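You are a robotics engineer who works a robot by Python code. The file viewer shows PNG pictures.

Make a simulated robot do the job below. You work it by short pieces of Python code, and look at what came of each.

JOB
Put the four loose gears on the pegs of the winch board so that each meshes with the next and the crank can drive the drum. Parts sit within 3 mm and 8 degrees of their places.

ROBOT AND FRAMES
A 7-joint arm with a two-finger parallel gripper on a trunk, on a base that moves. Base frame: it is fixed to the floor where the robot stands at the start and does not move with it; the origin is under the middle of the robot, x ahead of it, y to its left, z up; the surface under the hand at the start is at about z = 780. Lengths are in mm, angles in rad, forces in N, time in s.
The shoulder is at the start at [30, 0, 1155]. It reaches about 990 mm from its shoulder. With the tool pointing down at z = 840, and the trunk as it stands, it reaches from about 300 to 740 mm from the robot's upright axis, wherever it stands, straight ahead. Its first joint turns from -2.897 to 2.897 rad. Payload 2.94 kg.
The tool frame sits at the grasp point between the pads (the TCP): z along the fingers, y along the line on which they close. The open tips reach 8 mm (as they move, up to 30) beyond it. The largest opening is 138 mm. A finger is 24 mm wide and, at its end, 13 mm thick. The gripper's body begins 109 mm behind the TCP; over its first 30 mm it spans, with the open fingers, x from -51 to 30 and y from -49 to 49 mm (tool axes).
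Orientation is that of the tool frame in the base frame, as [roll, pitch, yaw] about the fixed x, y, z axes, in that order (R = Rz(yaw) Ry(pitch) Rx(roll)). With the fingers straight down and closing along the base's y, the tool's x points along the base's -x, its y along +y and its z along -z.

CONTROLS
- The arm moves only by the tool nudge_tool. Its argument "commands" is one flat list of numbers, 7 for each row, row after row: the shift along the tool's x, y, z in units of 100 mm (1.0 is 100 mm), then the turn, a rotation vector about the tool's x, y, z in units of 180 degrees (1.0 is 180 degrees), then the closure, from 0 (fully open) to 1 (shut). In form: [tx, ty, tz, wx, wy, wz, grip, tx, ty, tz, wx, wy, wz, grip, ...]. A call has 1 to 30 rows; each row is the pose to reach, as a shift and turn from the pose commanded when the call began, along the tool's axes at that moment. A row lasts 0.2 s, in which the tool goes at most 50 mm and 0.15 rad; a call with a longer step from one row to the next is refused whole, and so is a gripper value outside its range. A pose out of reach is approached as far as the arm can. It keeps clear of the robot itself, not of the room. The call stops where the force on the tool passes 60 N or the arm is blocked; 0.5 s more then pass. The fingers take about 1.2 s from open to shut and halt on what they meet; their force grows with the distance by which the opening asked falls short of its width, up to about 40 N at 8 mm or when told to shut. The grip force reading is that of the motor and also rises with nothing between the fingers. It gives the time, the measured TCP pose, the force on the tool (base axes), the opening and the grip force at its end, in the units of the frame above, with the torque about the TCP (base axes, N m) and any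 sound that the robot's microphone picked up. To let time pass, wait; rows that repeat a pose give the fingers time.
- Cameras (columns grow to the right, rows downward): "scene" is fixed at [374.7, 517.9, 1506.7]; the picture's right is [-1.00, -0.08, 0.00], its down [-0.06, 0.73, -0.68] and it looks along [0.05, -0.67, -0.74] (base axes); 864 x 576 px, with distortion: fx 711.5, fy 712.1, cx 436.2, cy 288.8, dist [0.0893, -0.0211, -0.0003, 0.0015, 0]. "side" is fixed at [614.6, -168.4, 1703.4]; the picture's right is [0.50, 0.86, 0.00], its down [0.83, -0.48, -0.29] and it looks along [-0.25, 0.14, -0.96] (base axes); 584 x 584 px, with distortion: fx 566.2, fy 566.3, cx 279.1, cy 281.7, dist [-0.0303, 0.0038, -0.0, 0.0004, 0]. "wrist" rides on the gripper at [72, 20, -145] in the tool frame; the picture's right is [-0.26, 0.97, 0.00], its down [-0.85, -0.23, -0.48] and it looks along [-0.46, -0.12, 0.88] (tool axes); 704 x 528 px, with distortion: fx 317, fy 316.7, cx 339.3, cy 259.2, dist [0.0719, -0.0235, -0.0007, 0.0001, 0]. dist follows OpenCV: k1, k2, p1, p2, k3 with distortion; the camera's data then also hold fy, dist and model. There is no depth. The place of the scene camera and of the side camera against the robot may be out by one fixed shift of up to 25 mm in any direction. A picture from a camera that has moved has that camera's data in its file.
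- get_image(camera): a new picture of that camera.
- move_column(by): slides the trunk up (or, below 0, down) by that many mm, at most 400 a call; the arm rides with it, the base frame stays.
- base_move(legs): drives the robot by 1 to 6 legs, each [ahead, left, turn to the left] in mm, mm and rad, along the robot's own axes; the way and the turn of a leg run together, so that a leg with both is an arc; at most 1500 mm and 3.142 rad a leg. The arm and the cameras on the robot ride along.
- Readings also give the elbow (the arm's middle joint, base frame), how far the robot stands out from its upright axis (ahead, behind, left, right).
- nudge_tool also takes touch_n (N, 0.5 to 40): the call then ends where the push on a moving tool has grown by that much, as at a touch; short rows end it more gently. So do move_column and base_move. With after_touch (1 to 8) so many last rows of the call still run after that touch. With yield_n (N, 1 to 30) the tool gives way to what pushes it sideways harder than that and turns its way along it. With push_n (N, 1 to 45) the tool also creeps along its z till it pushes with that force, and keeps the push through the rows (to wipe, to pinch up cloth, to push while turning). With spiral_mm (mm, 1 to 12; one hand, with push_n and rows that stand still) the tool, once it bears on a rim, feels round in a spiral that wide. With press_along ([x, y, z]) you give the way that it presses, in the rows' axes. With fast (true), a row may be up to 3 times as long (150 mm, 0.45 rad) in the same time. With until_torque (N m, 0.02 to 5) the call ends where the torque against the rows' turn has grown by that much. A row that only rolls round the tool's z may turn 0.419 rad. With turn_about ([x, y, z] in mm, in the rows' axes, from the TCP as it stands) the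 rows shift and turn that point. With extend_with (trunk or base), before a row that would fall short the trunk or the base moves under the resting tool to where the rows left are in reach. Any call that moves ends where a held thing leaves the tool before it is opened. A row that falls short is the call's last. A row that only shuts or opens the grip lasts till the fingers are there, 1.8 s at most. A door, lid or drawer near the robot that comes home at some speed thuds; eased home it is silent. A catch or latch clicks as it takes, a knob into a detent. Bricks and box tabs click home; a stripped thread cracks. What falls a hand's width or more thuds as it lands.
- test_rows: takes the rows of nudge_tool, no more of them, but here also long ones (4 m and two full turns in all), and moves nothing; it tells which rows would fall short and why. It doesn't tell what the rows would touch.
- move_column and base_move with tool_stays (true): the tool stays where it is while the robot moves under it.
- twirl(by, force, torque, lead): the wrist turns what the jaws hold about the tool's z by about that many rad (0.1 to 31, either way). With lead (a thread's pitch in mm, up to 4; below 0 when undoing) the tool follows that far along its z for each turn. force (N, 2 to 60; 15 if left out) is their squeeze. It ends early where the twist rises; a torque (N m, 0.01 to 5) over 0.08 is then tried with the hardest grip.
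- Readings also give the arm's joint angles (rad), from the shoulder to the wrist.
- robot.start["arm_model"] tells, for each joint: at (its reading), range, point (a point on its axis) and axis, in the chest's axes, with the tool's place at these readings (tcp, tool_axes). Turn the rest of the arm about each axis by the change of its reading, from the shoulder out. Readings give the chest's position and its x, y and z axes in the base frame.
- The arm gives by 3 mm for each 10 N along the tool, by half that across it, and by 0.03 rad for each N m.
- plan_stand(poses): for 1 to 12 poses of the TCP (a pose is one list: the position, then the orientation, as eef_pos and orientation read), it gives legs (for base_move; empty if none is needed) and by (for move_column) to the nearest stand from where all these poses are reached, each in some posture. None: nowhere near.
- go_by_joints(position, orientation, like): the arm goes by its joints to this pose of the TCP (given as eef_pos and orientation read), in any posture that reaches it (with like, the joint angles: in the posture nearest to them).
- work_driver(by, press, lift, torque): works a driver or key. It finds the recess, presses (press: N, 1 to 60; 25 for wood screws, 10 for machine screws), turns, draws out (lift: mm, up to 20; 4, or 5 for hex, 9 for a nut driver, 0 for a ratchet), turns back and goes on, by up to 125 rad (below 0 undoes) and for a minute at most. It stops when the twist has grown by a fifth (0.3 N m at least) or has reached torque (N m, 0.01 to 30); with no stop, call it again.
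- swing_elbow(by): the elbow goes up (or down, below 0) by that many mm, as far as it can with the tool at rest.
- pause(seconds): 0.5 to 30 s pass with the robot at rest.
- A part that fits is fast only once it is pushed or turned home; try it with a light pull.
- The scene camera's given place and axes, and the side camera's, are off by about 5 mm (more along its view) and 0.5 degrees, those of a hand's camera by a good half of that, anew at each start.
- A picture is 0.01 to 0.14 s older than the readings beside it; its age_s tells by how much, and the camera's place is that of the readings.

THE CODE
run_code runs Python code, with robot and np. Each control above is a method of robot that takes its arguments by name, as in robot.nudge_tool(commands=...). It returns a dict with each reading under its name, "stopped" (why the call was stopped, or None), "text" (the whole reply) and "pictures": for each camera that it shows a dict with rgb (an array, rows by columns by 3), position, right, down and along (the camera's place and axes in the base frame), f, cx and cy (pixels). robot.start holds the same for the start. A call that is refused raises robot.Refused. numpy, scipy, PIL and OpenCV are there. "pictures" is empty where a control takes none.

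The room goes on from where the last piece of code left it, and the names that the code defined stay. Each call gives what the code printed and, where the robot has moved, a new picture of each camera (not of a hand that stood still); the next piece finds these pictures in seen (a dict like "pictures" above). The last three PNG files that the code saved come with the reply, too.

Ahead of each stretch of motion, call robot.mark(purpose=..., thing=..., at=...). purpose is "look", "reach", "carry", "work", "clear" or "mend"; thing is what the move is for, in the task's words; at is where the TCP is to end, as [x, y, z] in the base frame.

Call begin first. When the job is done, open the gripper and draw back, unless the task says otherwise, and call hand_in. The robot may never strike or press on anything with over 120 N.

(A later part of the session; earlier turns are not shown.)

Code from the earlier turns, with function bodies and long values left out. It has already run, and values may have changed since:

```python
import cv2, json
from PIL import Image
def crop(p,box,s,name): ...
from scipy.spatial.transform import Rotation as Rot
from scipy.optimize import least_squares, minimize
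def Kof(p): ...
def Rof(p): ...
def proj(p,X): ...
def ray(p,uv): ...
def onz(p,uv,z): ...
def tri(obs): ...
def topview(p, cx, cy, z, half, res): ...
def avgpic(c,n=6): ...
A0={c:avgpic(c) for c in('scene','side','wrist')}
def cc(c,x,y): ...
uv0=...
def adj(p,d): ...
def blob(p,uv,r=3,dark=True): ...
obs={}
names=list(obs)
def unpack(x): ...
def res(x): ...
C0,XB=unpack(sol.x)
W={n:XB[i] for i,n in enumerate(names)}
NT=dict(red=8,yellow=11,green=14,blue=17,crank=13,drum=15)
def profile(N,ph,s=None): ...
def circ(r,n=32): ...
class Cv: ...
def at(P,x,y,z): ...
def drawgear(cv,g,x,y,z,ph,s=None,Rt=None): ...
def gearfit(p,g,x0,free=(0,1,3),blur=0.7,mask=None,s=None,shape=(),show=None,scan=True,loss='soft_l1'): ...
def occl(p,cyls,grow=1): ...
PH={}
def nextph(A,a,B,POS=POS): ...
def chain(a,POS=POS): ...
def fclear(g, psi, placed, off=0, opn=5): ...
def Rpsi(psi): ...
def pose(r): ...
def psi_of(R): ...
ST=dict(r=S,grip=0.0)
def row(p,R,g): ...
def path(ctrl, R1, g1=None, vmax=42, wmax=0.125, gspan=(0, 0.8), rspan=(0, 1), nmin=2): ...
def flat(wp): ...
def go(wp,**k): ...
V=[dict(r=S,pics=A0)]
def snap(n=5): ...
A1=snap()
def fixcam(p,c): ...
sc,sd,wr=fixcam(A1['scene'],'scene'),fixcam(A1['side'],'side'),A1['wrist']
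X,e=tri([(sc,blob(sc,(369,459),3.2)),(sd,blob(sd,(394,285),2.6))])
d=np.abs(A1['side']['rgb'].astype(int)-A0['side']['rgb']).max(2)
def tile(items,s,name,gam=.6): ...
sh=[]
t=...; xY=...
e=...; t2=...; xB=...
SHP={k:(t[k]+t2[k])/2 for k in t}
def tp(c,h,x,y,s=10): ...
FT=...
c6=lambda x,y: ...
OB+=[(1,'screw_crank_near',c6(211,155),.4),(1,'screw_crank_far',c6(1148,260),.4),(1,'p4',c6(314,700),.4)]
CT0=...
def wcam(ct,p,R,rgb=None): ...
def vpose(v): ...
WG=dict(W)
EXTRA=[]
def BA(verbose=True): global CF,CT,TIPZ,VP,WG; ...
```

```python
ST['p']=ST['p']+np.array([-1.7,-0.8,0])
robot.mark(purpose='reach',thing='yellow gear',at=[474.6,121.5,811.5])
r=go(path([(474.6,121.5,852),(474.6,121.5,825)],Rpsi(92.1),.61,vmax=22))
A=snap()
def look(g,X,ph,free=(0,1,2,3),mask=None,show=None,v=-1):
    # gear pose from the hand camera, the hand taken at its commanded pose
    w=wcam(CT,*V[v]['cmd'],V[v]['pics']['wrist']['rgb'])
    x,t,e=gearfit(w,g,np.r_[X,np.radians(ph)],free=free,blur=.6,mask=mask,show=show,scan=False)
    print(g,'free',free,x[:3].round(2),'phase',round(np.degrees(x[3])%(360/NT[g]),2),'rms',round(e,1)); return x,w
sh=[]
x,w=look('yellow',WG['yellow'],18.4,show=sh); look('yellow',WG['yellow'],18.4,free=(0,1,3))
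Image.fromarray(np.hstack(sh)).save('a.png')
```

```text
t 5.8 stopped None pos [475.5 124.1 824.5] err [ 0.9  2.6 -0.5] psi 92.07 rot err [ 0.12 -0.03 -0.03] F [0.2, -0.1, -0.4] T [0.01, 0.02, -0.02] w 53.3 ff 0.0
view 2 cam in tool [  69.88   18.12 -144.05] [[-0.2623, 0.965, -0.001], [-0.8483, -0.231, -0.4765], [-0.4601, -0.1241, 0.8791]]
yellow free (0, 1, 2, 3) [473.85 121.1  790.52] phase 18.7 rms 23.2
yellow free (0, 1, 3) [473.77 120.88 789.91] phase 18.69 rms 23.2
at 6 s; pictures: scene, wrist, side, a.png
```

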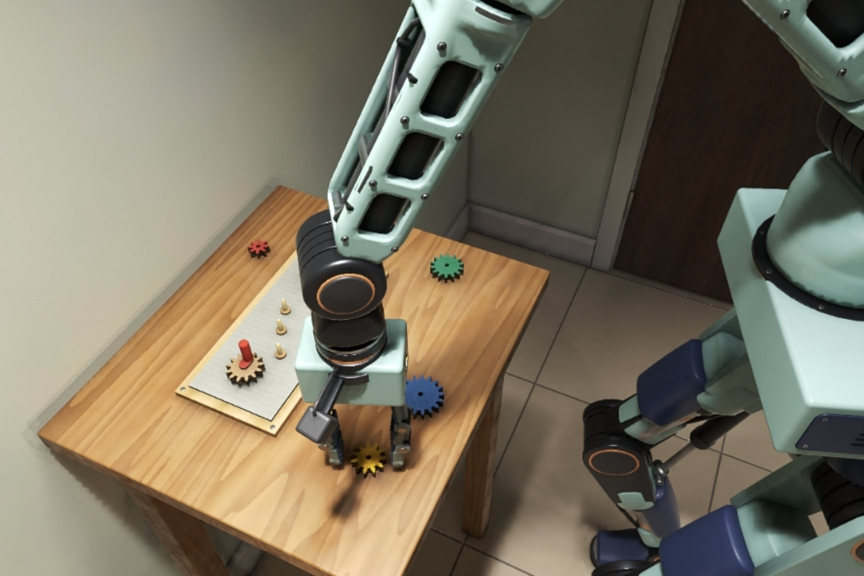

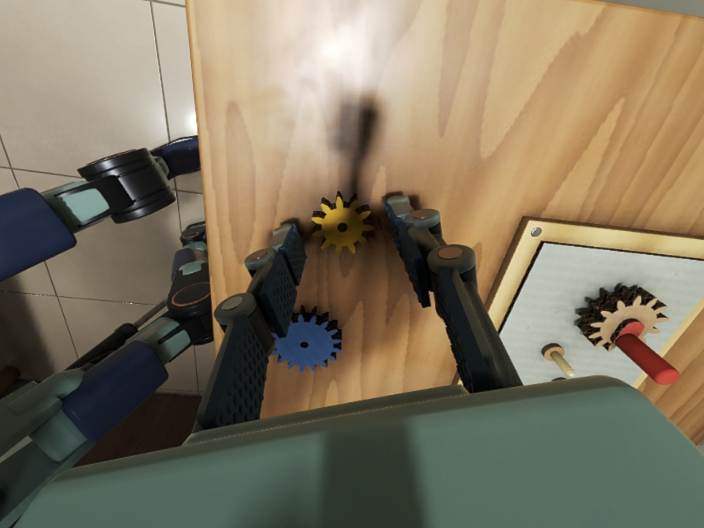

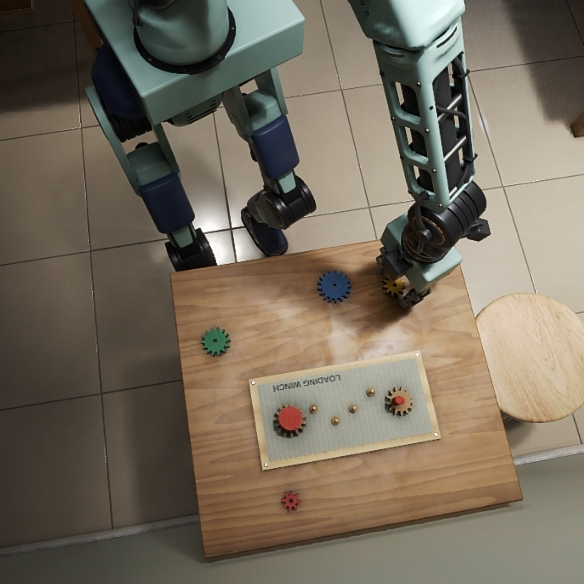

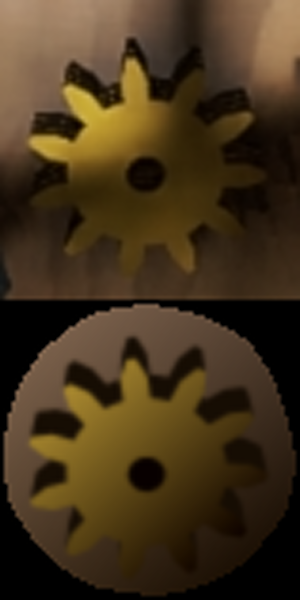

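```python
gw=lambda w:1-w/137.6
wp=path([(473.9,121.0,818),(473.9,121.0,812)],Rpsi(92.3),gw(49),vmax=8)
wp+=[(wp[-1][0],wp[-1][1],gw(31))]
r=go(wp)
A=snap()
crop(A['wrist'],(280,160,420,280),7,'a.png')
```

```text
t 7.3 stopped None pos [474.5 123.1 811.6] err [ 0.6  2.1 -0.4] psi 92.25 rot err [ 0.12 -0.03 -0.05] F [0.1, -0.1, 0.5] T [0.0, -0.05, 0.01] w 38.3 ff 30.9
view 3 cam in tool [  70.75   17.96 -145.65] [[-0.2608, 0.9654, -0.0004], [-0.8493, -0.2296, -0.4754], [-0.4591, -0.1236, 0.8798]]
at 7 s; pictures: scene, wrist, side, a.png
```

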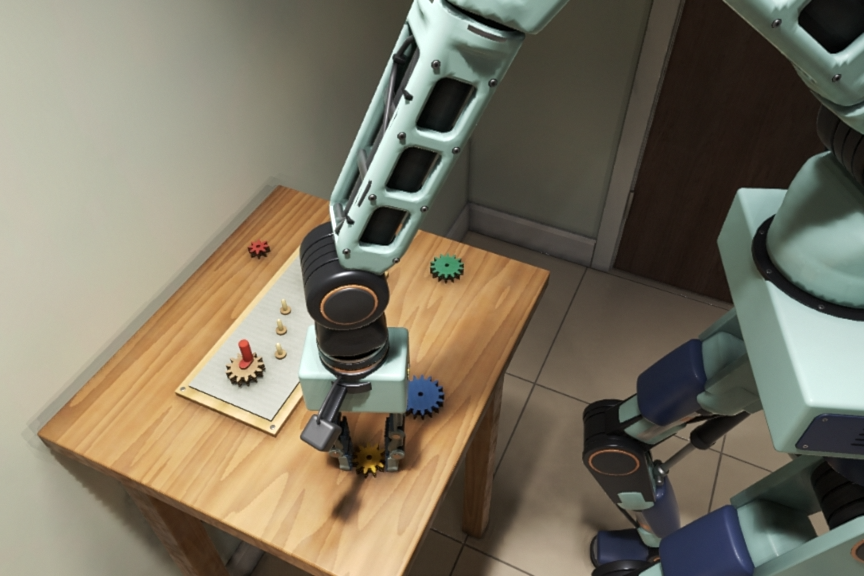

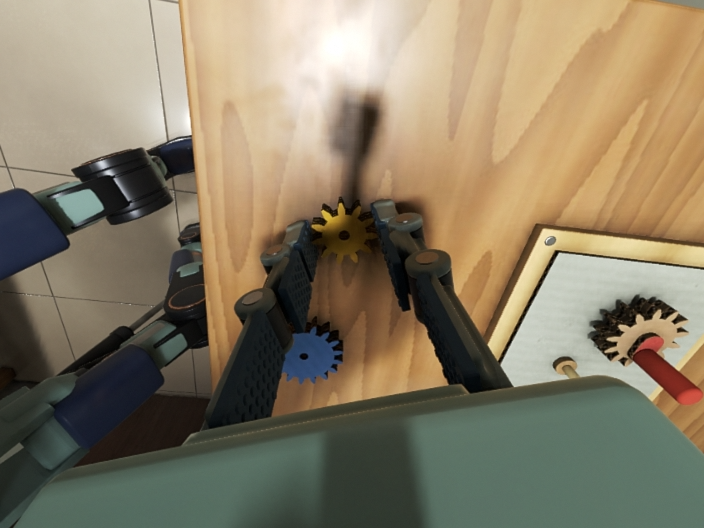

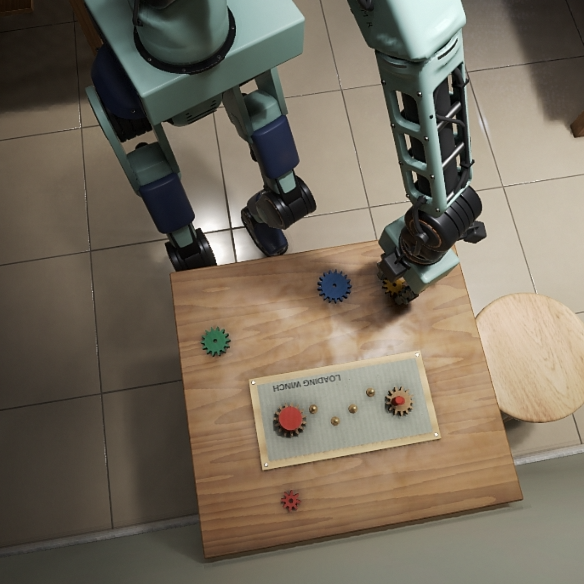

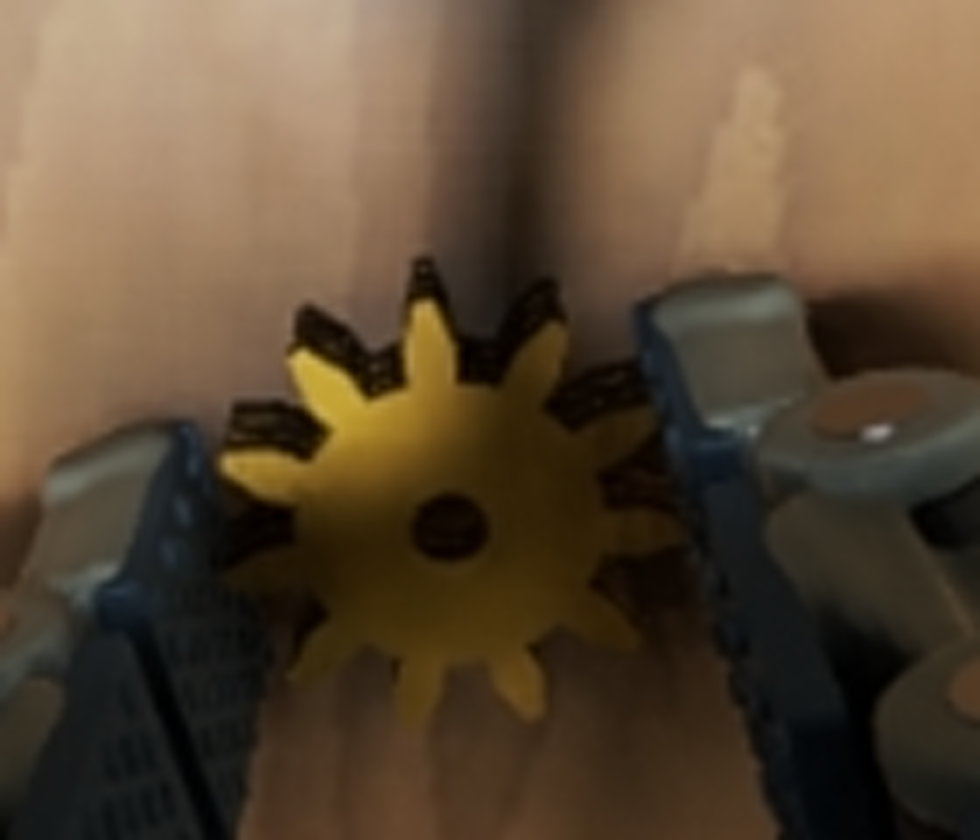

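```python
robot.mark(purpose='carry',thing='yellow gear',at=[579.6,-99.1,828])
r=go(path([(474,121,900),(540,-10,925),(579.6,-99.1,915),(579.6,-99.1,876)],Rpsi(76.3),rspan=(.1,.9)))
A=snap()
crop(A['wrist'],(220,40,520,380),4,'a.png')
```

```text
t 9.8 stopped None pos [580.  -97.  876.1] err [0.4 2.1 0.1] psi 76.43 rot err [-0.03  0.1   0.13] F [0.2, -0.2, -0.6] T [0.02, -0.01, 0.03] w 38.3 ff 31.1
view 4 cam in tool [  70.78   19.58 -146.  ] [[-0.2615, 0.9652, 0.0], [-0.8497, -0.2302, -0.4744], [-0.4579, -0.124, 0.8803]]
at 10 s; pictures: scene, wrist, side, a.png
```

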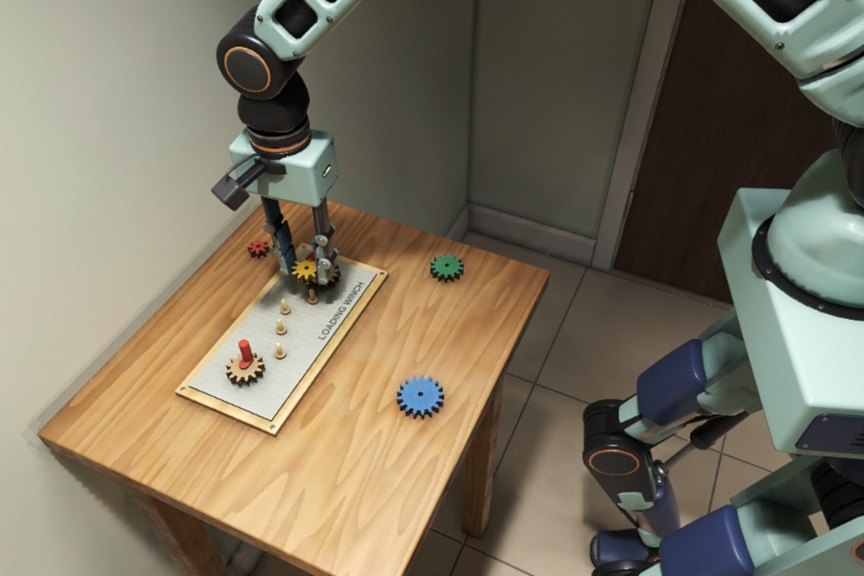

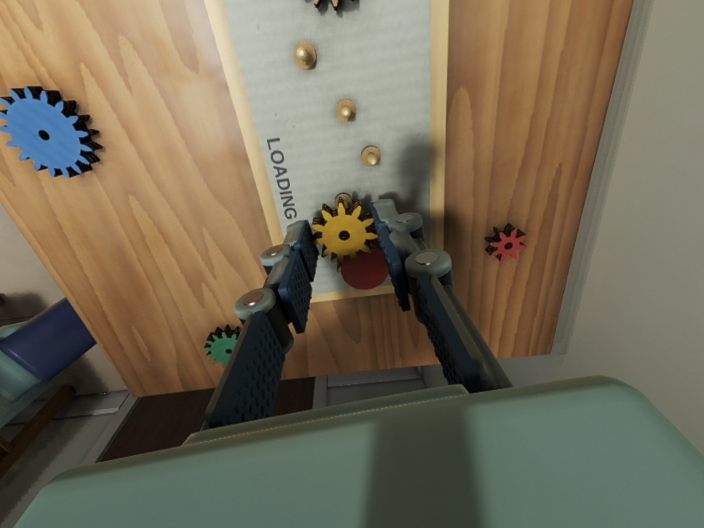

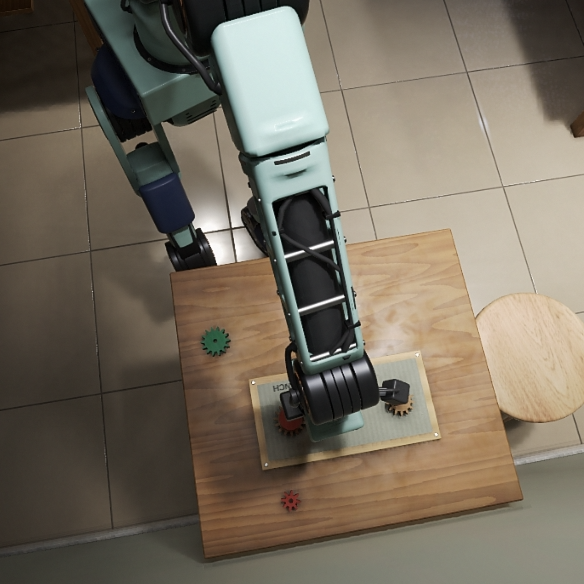

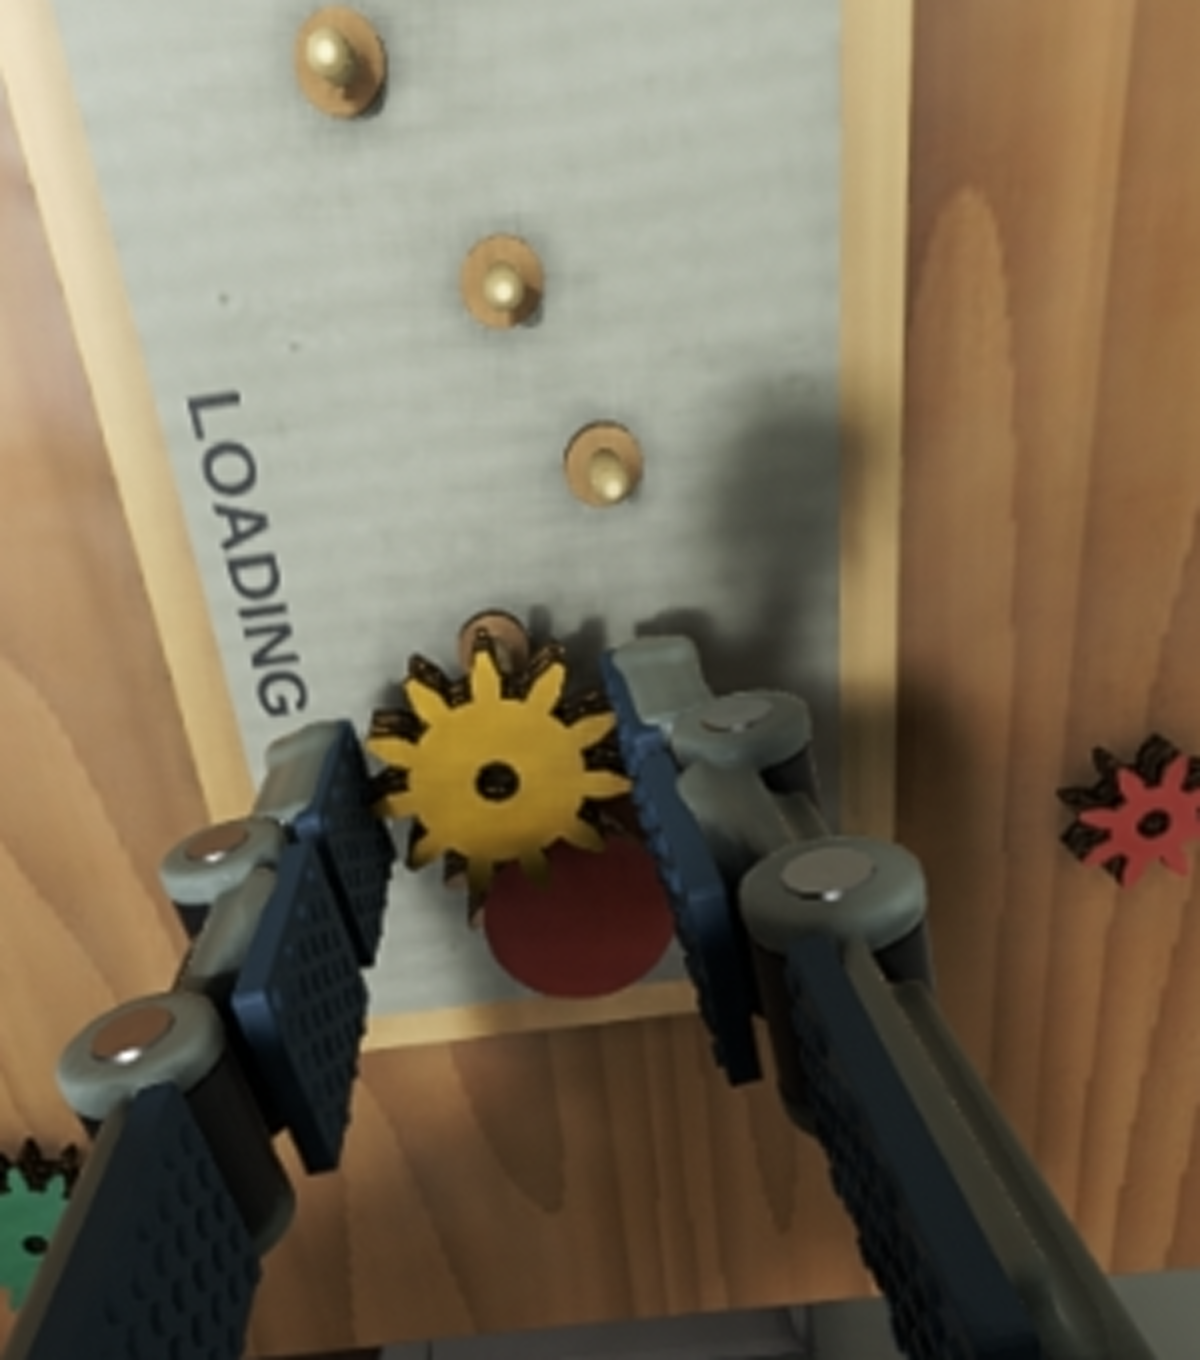

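```python
def genfit(p,draw,v0,st,hull,orders,blur=.6,mask=None,show=None,its=12):
    U=proj(p,hull); H,Wd=p['rgb'].shape[:2]
    box=[max(0,int(U[:,0].min())-1),max(0,int(U[:,1].min())-1),min(Wd,int(U[:,0].max())+2),min(H,int(U[:,1].max())+2)]
    I=np.sqrt(p['rgb'][box[1]:box[3],box[0]:box[2]].astype(np.float32)*255)
    m=np.zeros(I.shape[:2],np.uint8); cv2.fillConvexPoly(m,cv2.convexHull((U-box[:2]).astype(np.int32)),1); m=m>0
    if mask is not None: m&=mask[box[1]:box[3],box[0]:box[2]]
    yy,xx=np.mgrid[-1:1:I.shape[0]*1j,-1:1:I.shape[1]*1j]
    def model(v):
        cv=Cv(p,box); draw(cv,v); M=cv.masks(len(orders),blur)
        A=np.stack([Mk*xx**i*yy**j for Mk,o in zip(M,orders) for i in range(o+1) for j in range(o+1-i)],-1)
        Am=A[m]; c=np.linalg.solve(Am.T@Am+1e-4*np.eye(A.shape[-1]),Am.T@I[m]); return A@c
    f=lambda v:(model(v)-I)[m].ravel()
    v=np.array(v0,float); st=np.array(st,float)
    for it in range(its):
        r=f(v); J=np.stack([(f(v+d)-f(v-d))/2 for d in np.diag(st)],1)
        w=1/np.sqrt(np.sqrt(1+(r/8)**2))
        d=-np.linalg.lstsq(J*w[:,None],r*w,rcond=None)[0]; v=v+np.clip(d,-4,4)*st
        if np.abs(d).max()<.04: break
    if show is not None:
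        show.append(cv2.resize(np.clip(np.vstack([I,model(v)*m[...,None]]),0,255).astype(np.uint8),(280,560),interpolation=cv2.INTER_CUBIC))
    return v,float(np.sqrt((f(v)**2).mean()))
PEG=dict(rc=7.,hc=4.,r=2.7,h=18.)
def pegfit(p,X,mask=None,show=None,full=False):
    mm=np.linalg.norm(X-p['position'])/p['f']
    def draw(cv,v):
        x,y,z=v[0],v[1],X[2]; rc,hc,r,h=v[2:] if full else [PEG[k] for k in('rc','hc','r','h')]
        cv.prism(at(circ(rc),x,y,z),at(circ(rc),x,y,z-hc),1,2)
        cv.prism(at(circ(r),x,y,z+h-4),at(circ(r),x,y,z),3,3); cv.poly(at(circ(r),x,y,z),3)
        cv.prism(at(circ(r*.4),x,y,z+h),at(circ(r),x,y,z+h-4),4,4)
    hull=np.r_[at(circ(10),*X),at(circ(10),X[0],X[1],X[2]-4),at(circ(6),X[0],X[1],X[2]+22)]
    v,e=genfit(p,draw,list(X[:2])+([PEG[k] for k in('rc','hc','r','h')] if full else []),[.3*mm,.3*mm]+([.3*mm,.6*mm,.3*mm,.6*mm] if full else []),hull,[2,0,1,1,1],mask=mask,show=show)
    return np.r_[v[:2],X[2]],v[2:],e
def gfit(p,g,X,ph,freez=True,mask=None,show=None):
    X=np.array(X,float); mm=np.linalg.norm(X-p['position'])/p['f']; R=1.5*NT[g]+3
    def draw(cv,v): drawgear(cv,g,v[0],v[1],v[3] if freez else X[2],v[2])
    hull=np.r_[at(circ(R+3),*X),at(circ(R+3),X[0],X[1],X[2]-12)]
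    v,e=genfit(p,draw,[X[0],X[1],np.radians(ph)]+([X[2]] if freez else []),[.3*mm,.3*mm,.3*mm/R]+([.8*mm] if freez else []),hull,[3,1,4,0],mask=mask,show=show)
    return np.r_[v[:2],v[3] if freez else X[2]],np.degrees(v[2])%(360/NT[g]),e
def vcam(i): return wcam(CT,*V[i]['cmd'],V[i]['pics']['wrist']['rgb'])
def handmask(i,grow=2):
    # fingers and body of the gripper, from the model of the fingers
    w=V[i]['r']['gripper_width']/2; m=np.zeros((528,704),np.uint8)
    for s in(1,-1):
        for (y0,y1,z0,z1,hx) in((w,w+14,31,-5,12.5),(w,w+24,5,-60,15),(w-3,w+30,-40,-110,16)):
            P=np.array([[x,s*y,z] for x in(-hx,hx) for y in(y0,y1) for z in(z0,z1)],float)
            cv2.fillConvexPoly(m,cv2.convexHull(np.round(proj(CT,P)).astype(np.int32)),1)
    cv2.fillPoly(m,[np.array([(0,490),(70,462),(185,436),(460,383),(600,374),(704,470),(704,528),(0,528)])],1)
    return cv2.dilate(m,np.ones((2*grow+1,)*2,np.uint8))==0
sh=[]
for i,n in((2,'p4'),(3,'p4'),(4,'p4'),(4,'p3'),(4,'p2')):
    X,s,e=pegfit(vcam(i),WG[n],mask=handmask(i),show=sh,full=i<4); print(i,n,X.round(2),(X-WG[n]).round(2),s.round(2),round(e,1))
Image.fromarray(np.hstack(sh)).save('a.png'); sh=[]
for i,g,X,ph in((3,'yellow',WG['yellow'],18.6),(4,'yellow',(579.6,-99.1,854),2.6),(4,'red',WG['red'],9),(4,'blue',WG['blue'],16.4),(2,'yellow',WG['yellow'],18.6)):
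    X,ph,e=gfit(vcam(i),g,X,ph,mask=handmask(i,1),show=sh); print(i,g,X.round(2),round(ph,2),round(e,1),'in tool',(V[i]['cmd'][1].T@(X-V[i]['cmd'][0])).round(2))
Image.fromarray(np.hstack(sh)).save('b.png')
```

```text
code16:21: RuntimeWarning: Mean of empty slice.
  return v,float(np.sqrt((f(v)**2).mean()))
numpy/_core/_methods.py:144: RuntimeWarning: invalid value encountered in scalar divide
  ret = ret.dtype.type(ret / rcount)
2 p4 [602.5   -8.81 794.15] [0. 0. 0.] [ 7.   4.   2.7 18. ] nan
3 p4 [602.5   -8.81 794.15] [0. 0. 0.] [ 7.   4.   2.7 18. ] nan
4 p4 [602.74  -9.74 794.15] [ 0.24 -0.92  0.  ] [] 9.8
4 p3 [610.22 -46.15 794.14] [ 0.27 -0.22  0.  ] [] 9.8
4 p2 [612.12 -80.09 794.15] [ 0.02 -0.88  0.  ] [] 6.8
3 yellow [474.   120.15 789.01] 18.46 12.9 in tool [-0.85  0.07 22.99]
4 yellow [579.39 -99.99 852.88] 2.44 14.3 in tool [-0.91  0.   23.12]
4 red [ 678.22 -199.11  786.6 ] 9.28 8.3 in tool [-73.81 119.5   89.4 ]
4 blue [424.34  34.93 788.21] 16.35 12.4 in tool [  93.45 -182.58   87.79]
2 yellow [473.69 120.61 789.32] 18.66 14.0 in tool [-0.86 -0.95 35.68]
at 10 s; pictures: a.png, b.png
```

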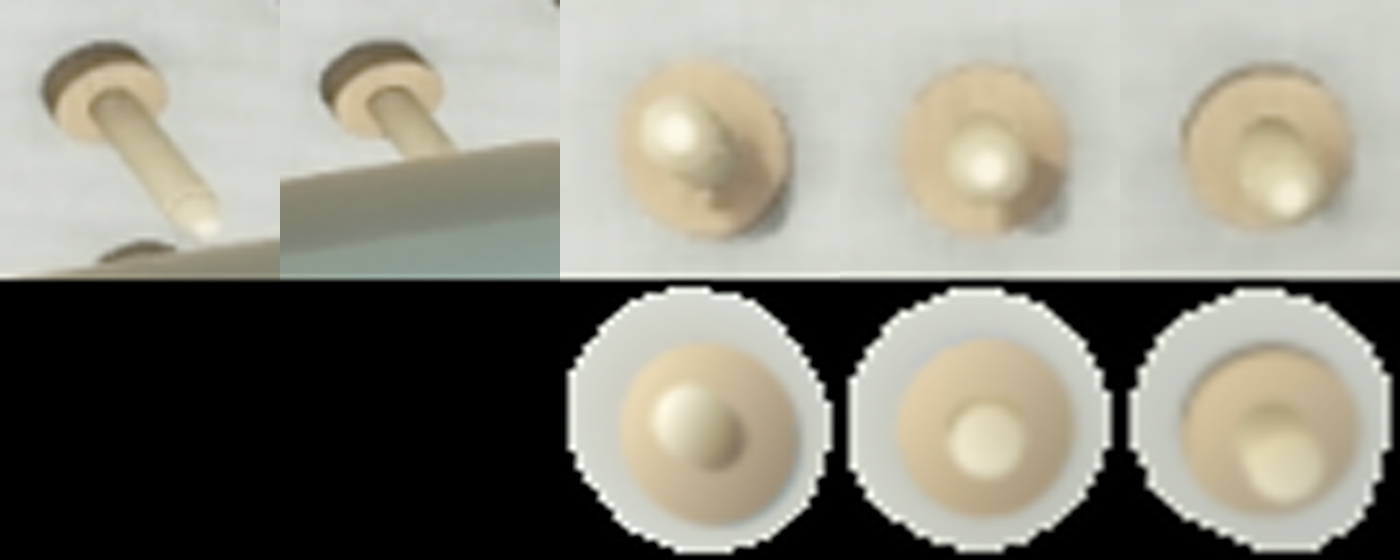

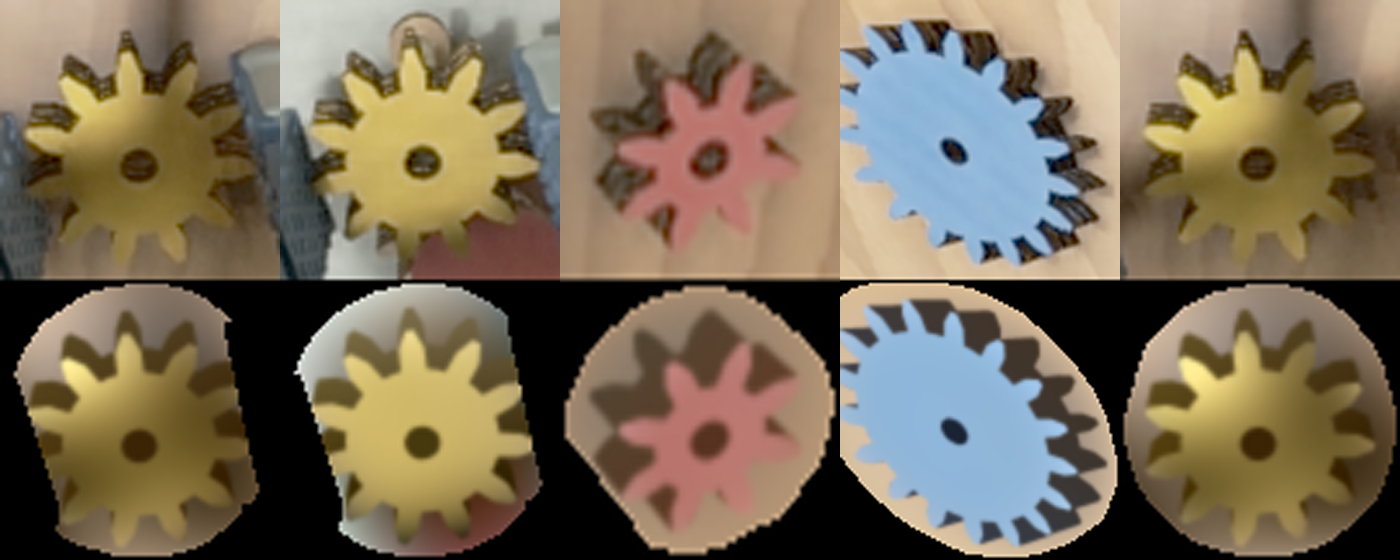

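```python
def handmask(i,grow=2):
    w=V[i]['r']['gripper_width']/2; m=np.zeros((528,704),np.uint8)
    for s in(1,-1):
        for (y0,y1,z0,z1,hx) in((w,w+14,31,-5,12.5),(w,w+20,5,-50,14),(w-3,w+14,-45,-85,13)):
            P=np.array([[x,s*y,z] for x in(-hx,hx) for y in(y0,y1) for z in(z0,z1)],float)
            cv2.fillConvexPoly(m,cv2.convexHull(np.round(proj(CT,P)).astype(np.int32)),1)
    cv2.fillPoly(m,[np.array([(0,490),(70,462),(185,436),(460,383),(600,374),(704,470),(704,528),(0,528)])],1)
    return cv2.dilate(m,np.ones((2*grow+1,)*2,np.uint8))==0
bodym=np.zeros((528,704),np.uint8); cv2.fillPoly(bodym,[np.array([(0,486),(70,458),(185,432),(460,380),(600,371),(704,466),(704,528),(0,528)])],1); bodym=bodym==0
sh=[]
X,s,e=pegfit(vcam(2),WG['p4'],mask=bodym,show=sh,full=True); print(X,s,e)
PEG=dict(zip(('rc','hc','r','h'),s))
for i,n in((1,'p4'),(2,'p4'),(3,'p4'),(4,'p4'),(4,'p3'),(4,'p2'),(4,'p1')):
    if i==1: cam=wcam(CT,*VP[1],V[1]['pics']['wrist']['rgb']); mk=bodym.copy(); mk[:,:523]=False
    else: cam=vcam(i); mk=bodym.copy()
    if n=='p1':
        cv=Cv(cam,(0,0,704,528)); drawgear(cv,'yellow',579.39,-99.99,852.88,np.radians(2.44)); mk=cv.masks(1,.8)[0]>.97
    X,_,e=pegfit(cam,WG[n],mask=mk,show=sh if n!='p4' or i==4 else None); print(i,n,X.round(2),round(e,1))
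    OB[:]=[o for o in OB if o[:2]!=(i,n)]+[(i,n,proj(cam,X),.25 if n!='p1' else .4)]
for c,cam in(('scene',dict(CF['scene'],rgb=A0['scene']['rgb'])),('side',dict(CF['side'],rgb=A0['side']['rgb'])),(0,wcam(CT,*VP[0],A0['wrist']['rgb']))):
    for n in('p1','p2','p3','p4'):
        X,_,e=pegfit(cam,WG[n]); print(c,n,(X-WG[n]).round(2),round(e,1))
        OB[:]=[o for o in OB if o[:2]!=(c,n)]+[(c,n,proj(cam,X),.2)]
Image.fromarray(np.hstack(sh)).save('a.png'); sh=[]
for i,g,ph in((2,'yellow',18.6),(2,'blue',16.4),(3,'blue',16.4),(4,'blue',16.4),(4,'red',9),(4,'green',13.1)):
    X,ph,e=gfit(vcam(i),g,WG[g],ph,freez=False,mask=handmask(i),show=sh); print(i,g,X.round(2),round(ph,2),round(e,1))
    OB.append((i,g,proj(vcam(i),X),.25 if g!='green' else .5))
Image.fromarray(np.hstack(sh)).save('b.png')
tile([(V[2]['pics']['wrist'],(537,232),15),(V[3]['pics']['wrist'],(550,241),15)],20,'c.png',1)
```

```text
[602.69743545 -10.16411573 794.1546602 ] [ 6.78749751  3.62188098  3.04529461 20.95900626] 4.939257620523634
1 p4 [602.7   -9.51 794.15] 6.1
2 p4 [602.7  -10.16 794.15] 4.9
3 p4 [602.91 -10.28 794.15] 5.5
4 p4 [602.9   -9.97 794.15] 9.3
4 p3 [610.35 -46.93 794.14] 9.8
4 p2 [612.16 -79.95 794.15] 7.2
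4 p1 [579.56 -99.76 794.14] 6.8
scene p1 [ 0.17 -1.18  0.  ] 14.1
scene p2 [ 0.28 -1.11  0.  ] 3.2
scene p3 [ 0.37 -0.93  0.  ] 3.1
scene p4 [ 0.3  -0.64  0.  ] 3.5
side p1 [0.52 0.46 0.  ] 7.7
side p2 [-0.14  0.1   0.  ] 6.0
side p3 [-0.46 -0.96  0.  ] 6.7
side p4 [-0.16  1.09  0.  ] 7.4
0 p1 [ 0.86 -0.29  0.  ] 5.4
0 p2 [0.6  0.06 0.  ] 4.7
0 p3 [ 1.   -0.05  0.  ] 5.9
0 p4 [0.54 0.44 0.  ] 5.2
2 yellow [473.73 120.82 789.91] 18.66 14.1
2 blue [424.14  33.54 789.9 ] 16.42 8.3
3 blue [424.97  33.84 789.9 ] 16.36 9.6
4 blue [425.64  34.45 789.9 ] 16.36 13.3
4 red [ 677.35 -196.85  789.91] 9.28 8.9
4 green [ 408.65 -180.15  789.91] 13.26 9.3
at 10 s; pictures: a.png, b.png, c.png
```

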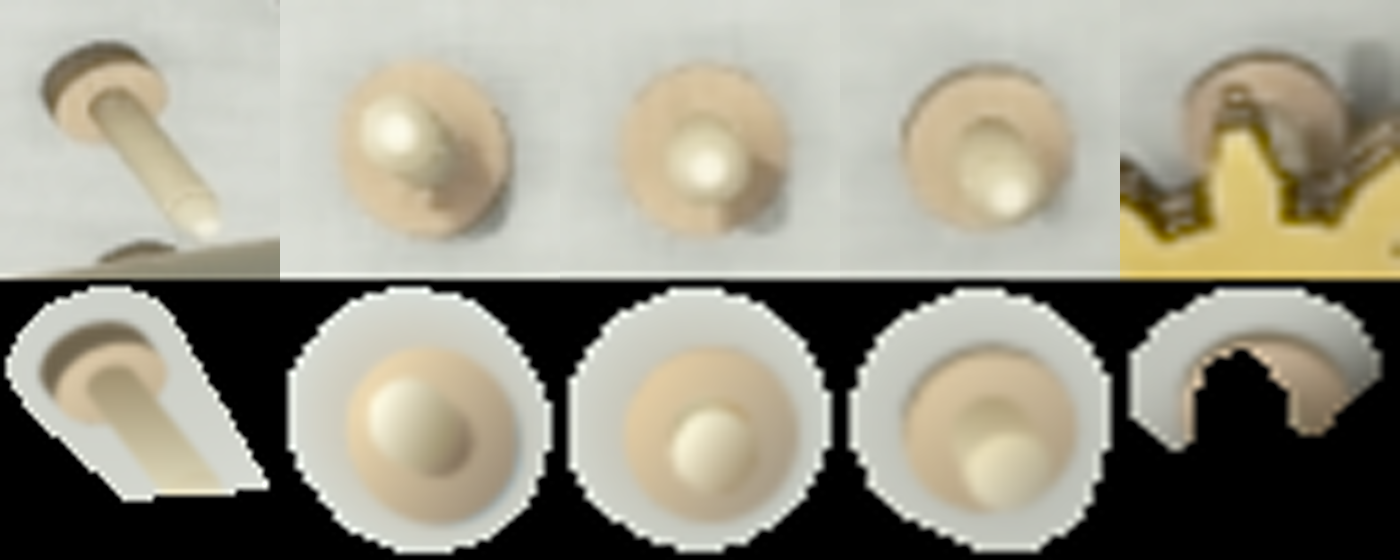

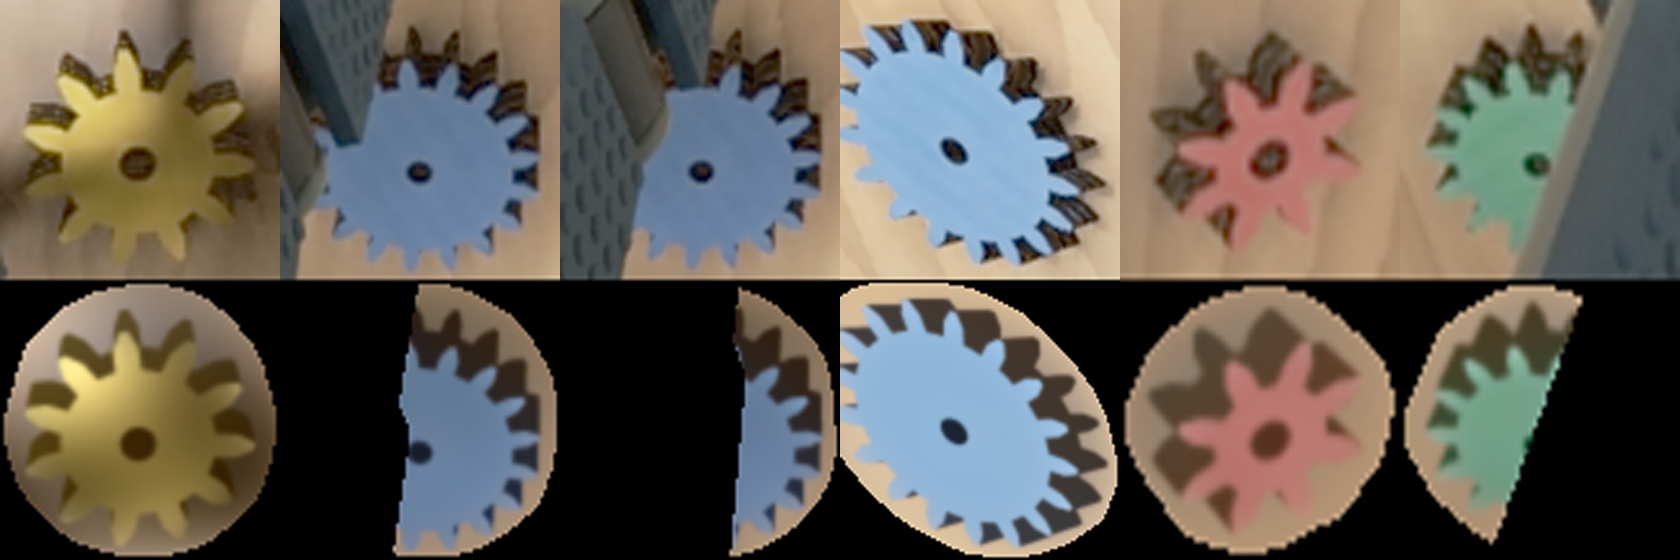

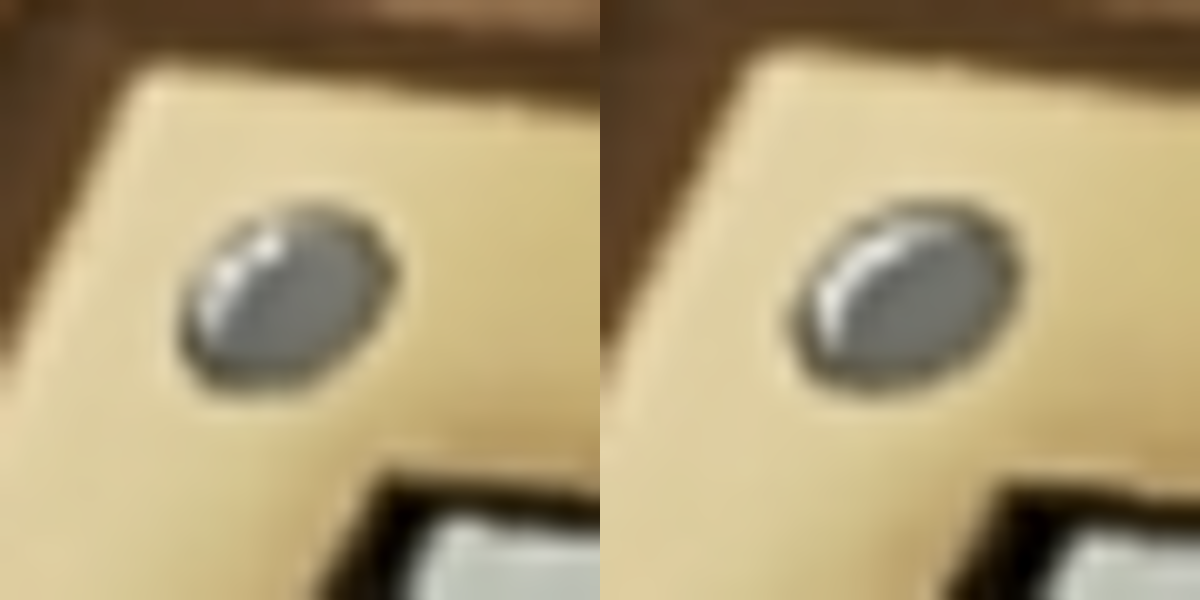

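```python
OB[:]=[o for o in OB if not(o[0]=='side' and o[1] in('p1','p2','p3','p4'))]+[('side',n,obs[n]['side'],.4) for n in('p1','p2','p3','p4')]
OB+=[(2,'screw_crank_near',tp((537,232),15,288,298,20),.3),(3,'screw_crank_near',tp((550,241),15,305,297,20),.3)]
def cmdprior(X,P,ct):
    D=np.array([P[i][0]-V[i]['cmd'][0] for i in range(2,len(V)) if not V[i].get('contact')]); r=list(((D-D.mean(0))/.4).ravel())+list(D.mean(0)/1.)
    for i in range(2,len(V)):
        if not V[i].get('contact'): r+=list(Rot.from_matrix(P[i][1]@V[i]['cmd'][1].T).as_rotvec()/.002)
    return r
EXTRA[:]=[cmdprior]
BA()
for i in range(2,len(V)): print(i,(VP[i][0]-V[i]['cmd'][0]).round(2),np.degrees(Rot.from_matrix(VP[i][1]@V[i]['cmd'][1].T).as_rotvec()).round(2))
def vc(i): return wcam(CT,*VP[i],V[i]['pics']['wrist']['rgb'])
zt=VP[3][0][2]-WG['yellow'][2]; print('gear top below tcp',zt)
for fz in(False,True):
    X,ph,e=gfit(vc(4),'yellow',VP[4][0]-[0,0,zt],2.5,freez=fz,mask=handmask(4,1)); print(X.round(2),ph,'to peg',(WG['p1']-X).round(2))
```

```text
cost 22.060201949607144 cam in tool [  72.94   17.28 -147.04] [-0.04  0.02 -0.04] finger [11.85  0.19  8.26 29.  ]
view corr [[-0.43 -0.1  -0.14 -0.    0.01  0.01]
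 [ 0.11  0.58 -0.17  0.    0.04  0.04]
 [ 0.28 -0.5   0.33 -0.01  0.   -0.02]
 [ 0.14 -0.2  -0.03 -0.03  0.03  0.02]
 [-0.24 -0.37  0.07 -0.02 -0.03 -0.01]]
blue [425.09  35.21 789.74]
cranktop [633.31  13.79 839.33]
drumtop [ 574.98 -137.9   830.13]
green [ 408.36 -180.04  789.71]
p1 [579.78 -98.91 794.6 ]
p2 [612.26 -78.81 794.59]
p3 [610.31 -45.7  794.58]
p4 [602.75  -8.61 794.54]
red [ 678.1  -196.47  789.69]
screw_crank_far [707.83  46.5  787.25]
screw_crank_near [589.79  90.45 787.24]
screw_drum_far [ 614.63 -203.02  787.24]
screw_drum_near [ 496.6  -159.3   787.24]
yellow [474.43 121.99 789.72]
yellow0 [468.69 179.88 789.72]
2 [ 0.55  0.92 -0.61] [ 0.06 -0.08 -0.09]
3 [ 0.06  1.24 -0.12] [ 0.09 -0.04 -0.04]
4 [0.11 1.21 0.61] [-0.03  0.02  0.11]
gear top below tcp 22.15965813303478
[579.66 -98.45 854.45] 2.597474959240301 to peg [  0.12  -0.46 -59.86]
[579.49 -98.76 853.58] 2.57879647622817 to peg [  0.29  -0.15 -58.99]
at 10 s; pictures: none, as the robot has not moved
```

```python
def down(xy,psi,zs,g=None,**k):
    g=ST['grip'] if g is None else g
    return go([(np.array([xy[0],xy[1],z]),Rpsi(psi),g) for z in zs],**k)
r=down((579.8,-99.4),76.3,[871,866,861,856,852,848,844,840,836,833,830.5,828.8,827.5],touch_n=8)
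print(r['text'])
A=snap(); V[-1]['contact']=True
crop(A['wrist'],(270,130,450,330),5,'a.png'); crop(A['scene'],(260,230,360,330),8,'b.png')
```

```text
t 12.6 stopped None pos [579.6 -97.4 828.5] err [-0.2  2.   1. ] psi 76.38 rot err [-0.02  0.16  0.08] F [-3.2, 2.4, 1.0] T [0.04, 0.05, -0.01] w 38.3 ff 31.1
time: 12.6
eef_pos: [579.6, -97.4, 828.5]
orientation: [-3.139, 0.001, 1.333]
ft_force: [-3.2, 2.4, 1.0]
ft_torque: [0.04, 0.05, -0.01]
gripper_width: 38.3
finger_force: 31.1
joint angles: [0.148, 0.922, -0.042, 1.517, 0.052, 0.709, 1.593]
elbow: [333.9, -47.7, 1343.6]
joints allow a turn about the tool's z of: [2.094, -5.411]
trunk travel left (down, up): [-375.0, 79.0]
robot x, y, heading: [-5.3, -0.9, -0.002]
stands out: [638.0, 283.0, 283.0, 283.0]
chest position: [-0.4, -1.0, 1155.2]
chest axes: [[1.0, 0.0, 0.0005], [0.0, 1.0, -0.0003], [-0.0005, 0.0003, 1.0]]
view 5 cam in tool [  69.15   19.35 -145.72] [[-0.2602, 0.9656, 0.0021], [-0.8496, -0.2279, -0.4757], [-0.4588, -0.1256, 0.8796]]
at 13 s; pictures: scene, wrist, side, a.png, b.png
```

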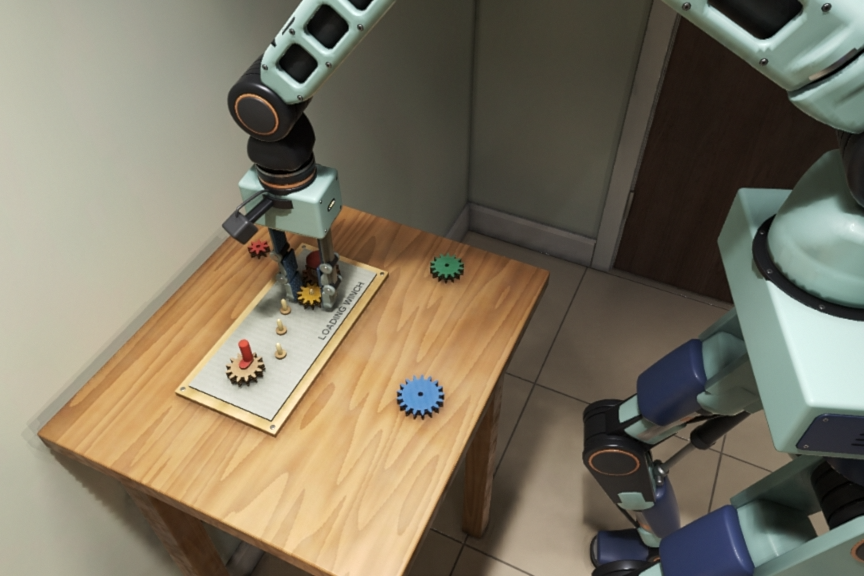

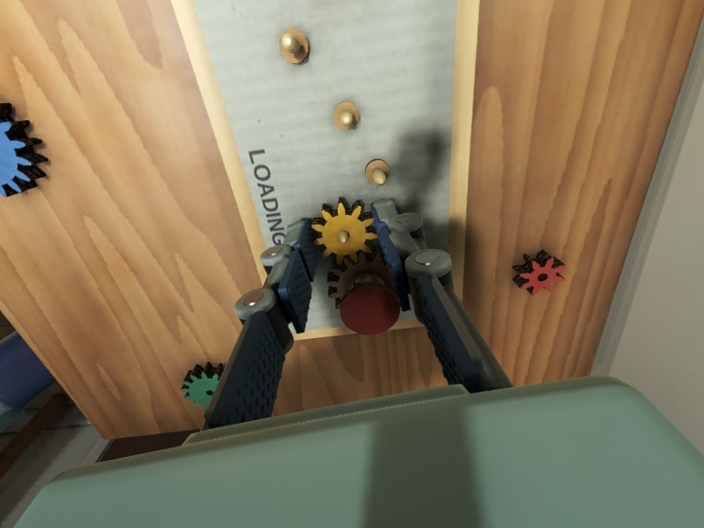

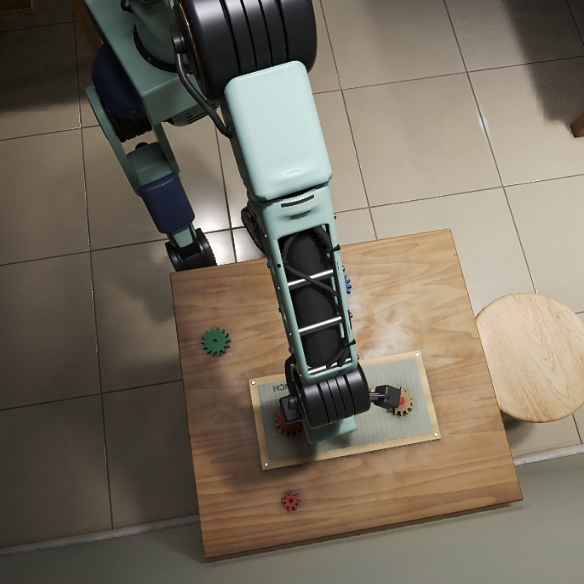

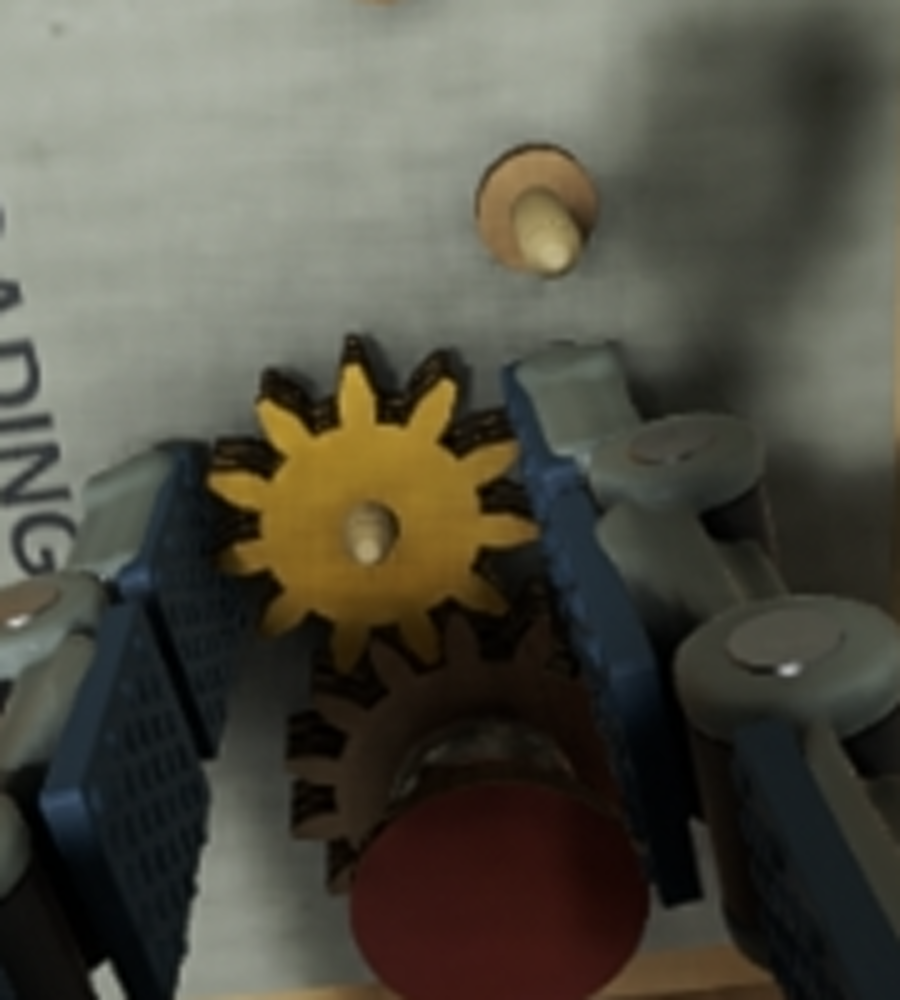

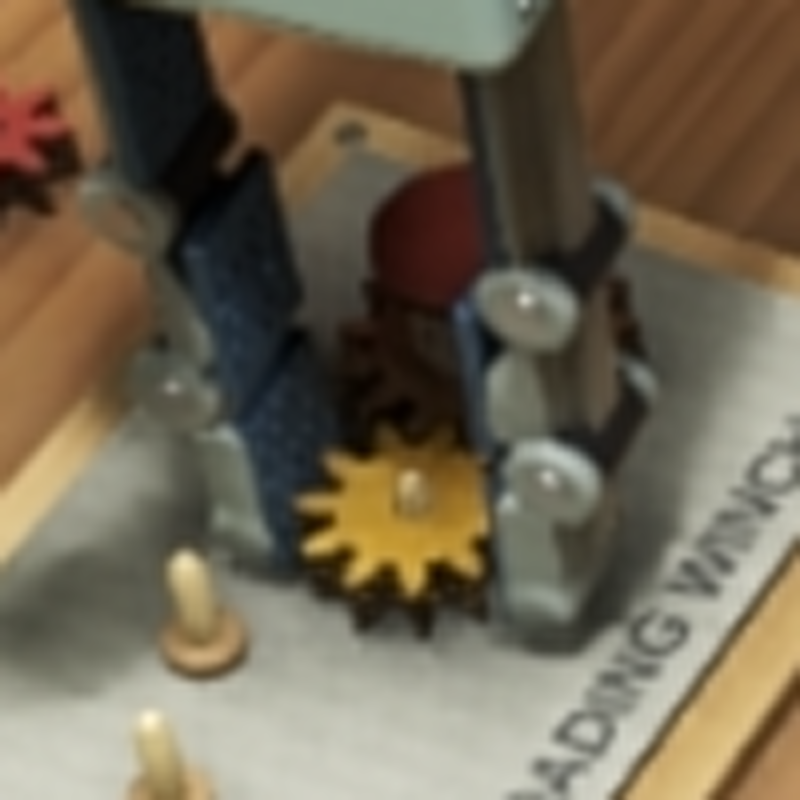

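```python
robot.mark(purpose='clear',thing='yellow gear',at=[579.6,-99.2,872])
p0=ST['p'].copy()
wp=[(p0,ST['R'],gw(47))]; ST['grip']=gw(47)
wp+=path([(579.6,-99.2,872)],ST['R'],vmax=20)
r=go(wp)
w=robot.get_image(camera='wrist')['pictures']['wrist']; cam=wcam(CT,ST['p'],ST['R'],w['rgb']); sh=[]
print(gfit(cam,'yellow',WG['p1']+[0,0,12],2.6,show=sh))
s=dict(CF['scene'],rgb=r['pictures']['scene']['rgb']) if 'scene' in r['pictures'] else dict(CF['scene'],rgb=robot.get_image(camera='scene')['pictures']['scene']['rgb'])
X,ph,e=gfit(s,'green',WG['green'],13.2,freez=False); print('green',X,ph,e)
assert np.linalg.norm(X-WG['green'])<2
robot.mark(purpose='reach',thing='green gear',at=[408.3,-181,812])
r=go(path([(520,-125,895),(408.3,-181,905),(408.3,-181,825)],Rpsi(38.9),gw(63),rspan=(0,.8)))
A=snap()
print(gfit(vcam(-1),'green',WG['green'],13.2,show=sh,mask=handmask(-1,1)),gfit(vcam(-1),'green',WG['green'],13.2,freez=False,mask=handmask(-1,1)))
Image.fromarray(np.hstack(sh)).save('a.png')
```

```text
t 14.5 stopped None pos [582.3 -98.5 871.9] err [ 2.7  0.7 -0.1] psi 76.38 rot err [0.09 0.13 0.08] F [-0.5, 0.8, 0.3] T [0.0, 0.03, -0.02] w 47.2 ff 0.1
(array([577.26423956, -99.72227262, 804.95911533]), np.float64(2.462247719128701), 17.83884069929432)
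green [ 408.42677268 -180.13738564  789.71166477] 13.10530638663282 7.972748086048065
t 16.9 stopped None pos [ 407.2 -179.2  824.1] err [-1.1  1.8 -0.9] psi 38.85 rot err [ 0.2  -0.21 -0.05] F [0.6, -0.2, 0.1] T [-0.01, 0.02, -0.05] w 63.1 ff 0.0
view 6 cam in tool [  70.9    20.89 -144.36] [[-0.2634, 0.9647, 0.0008], [-0.8494, -0.2315, -0.4743], [-0.4573, -0.1257, 0.8804]]
(array([ 407.84902296, -180.37403214,  789.50202389]), np.float64(13.373787354814084), 12.110557430619929) (array([ 407.91817688, -180.33947781,  789.71166477]), np.float64(13.371926085246303), 12.14229705248601)
at 17 s; pictures: scene, wrist, side, a.png
```

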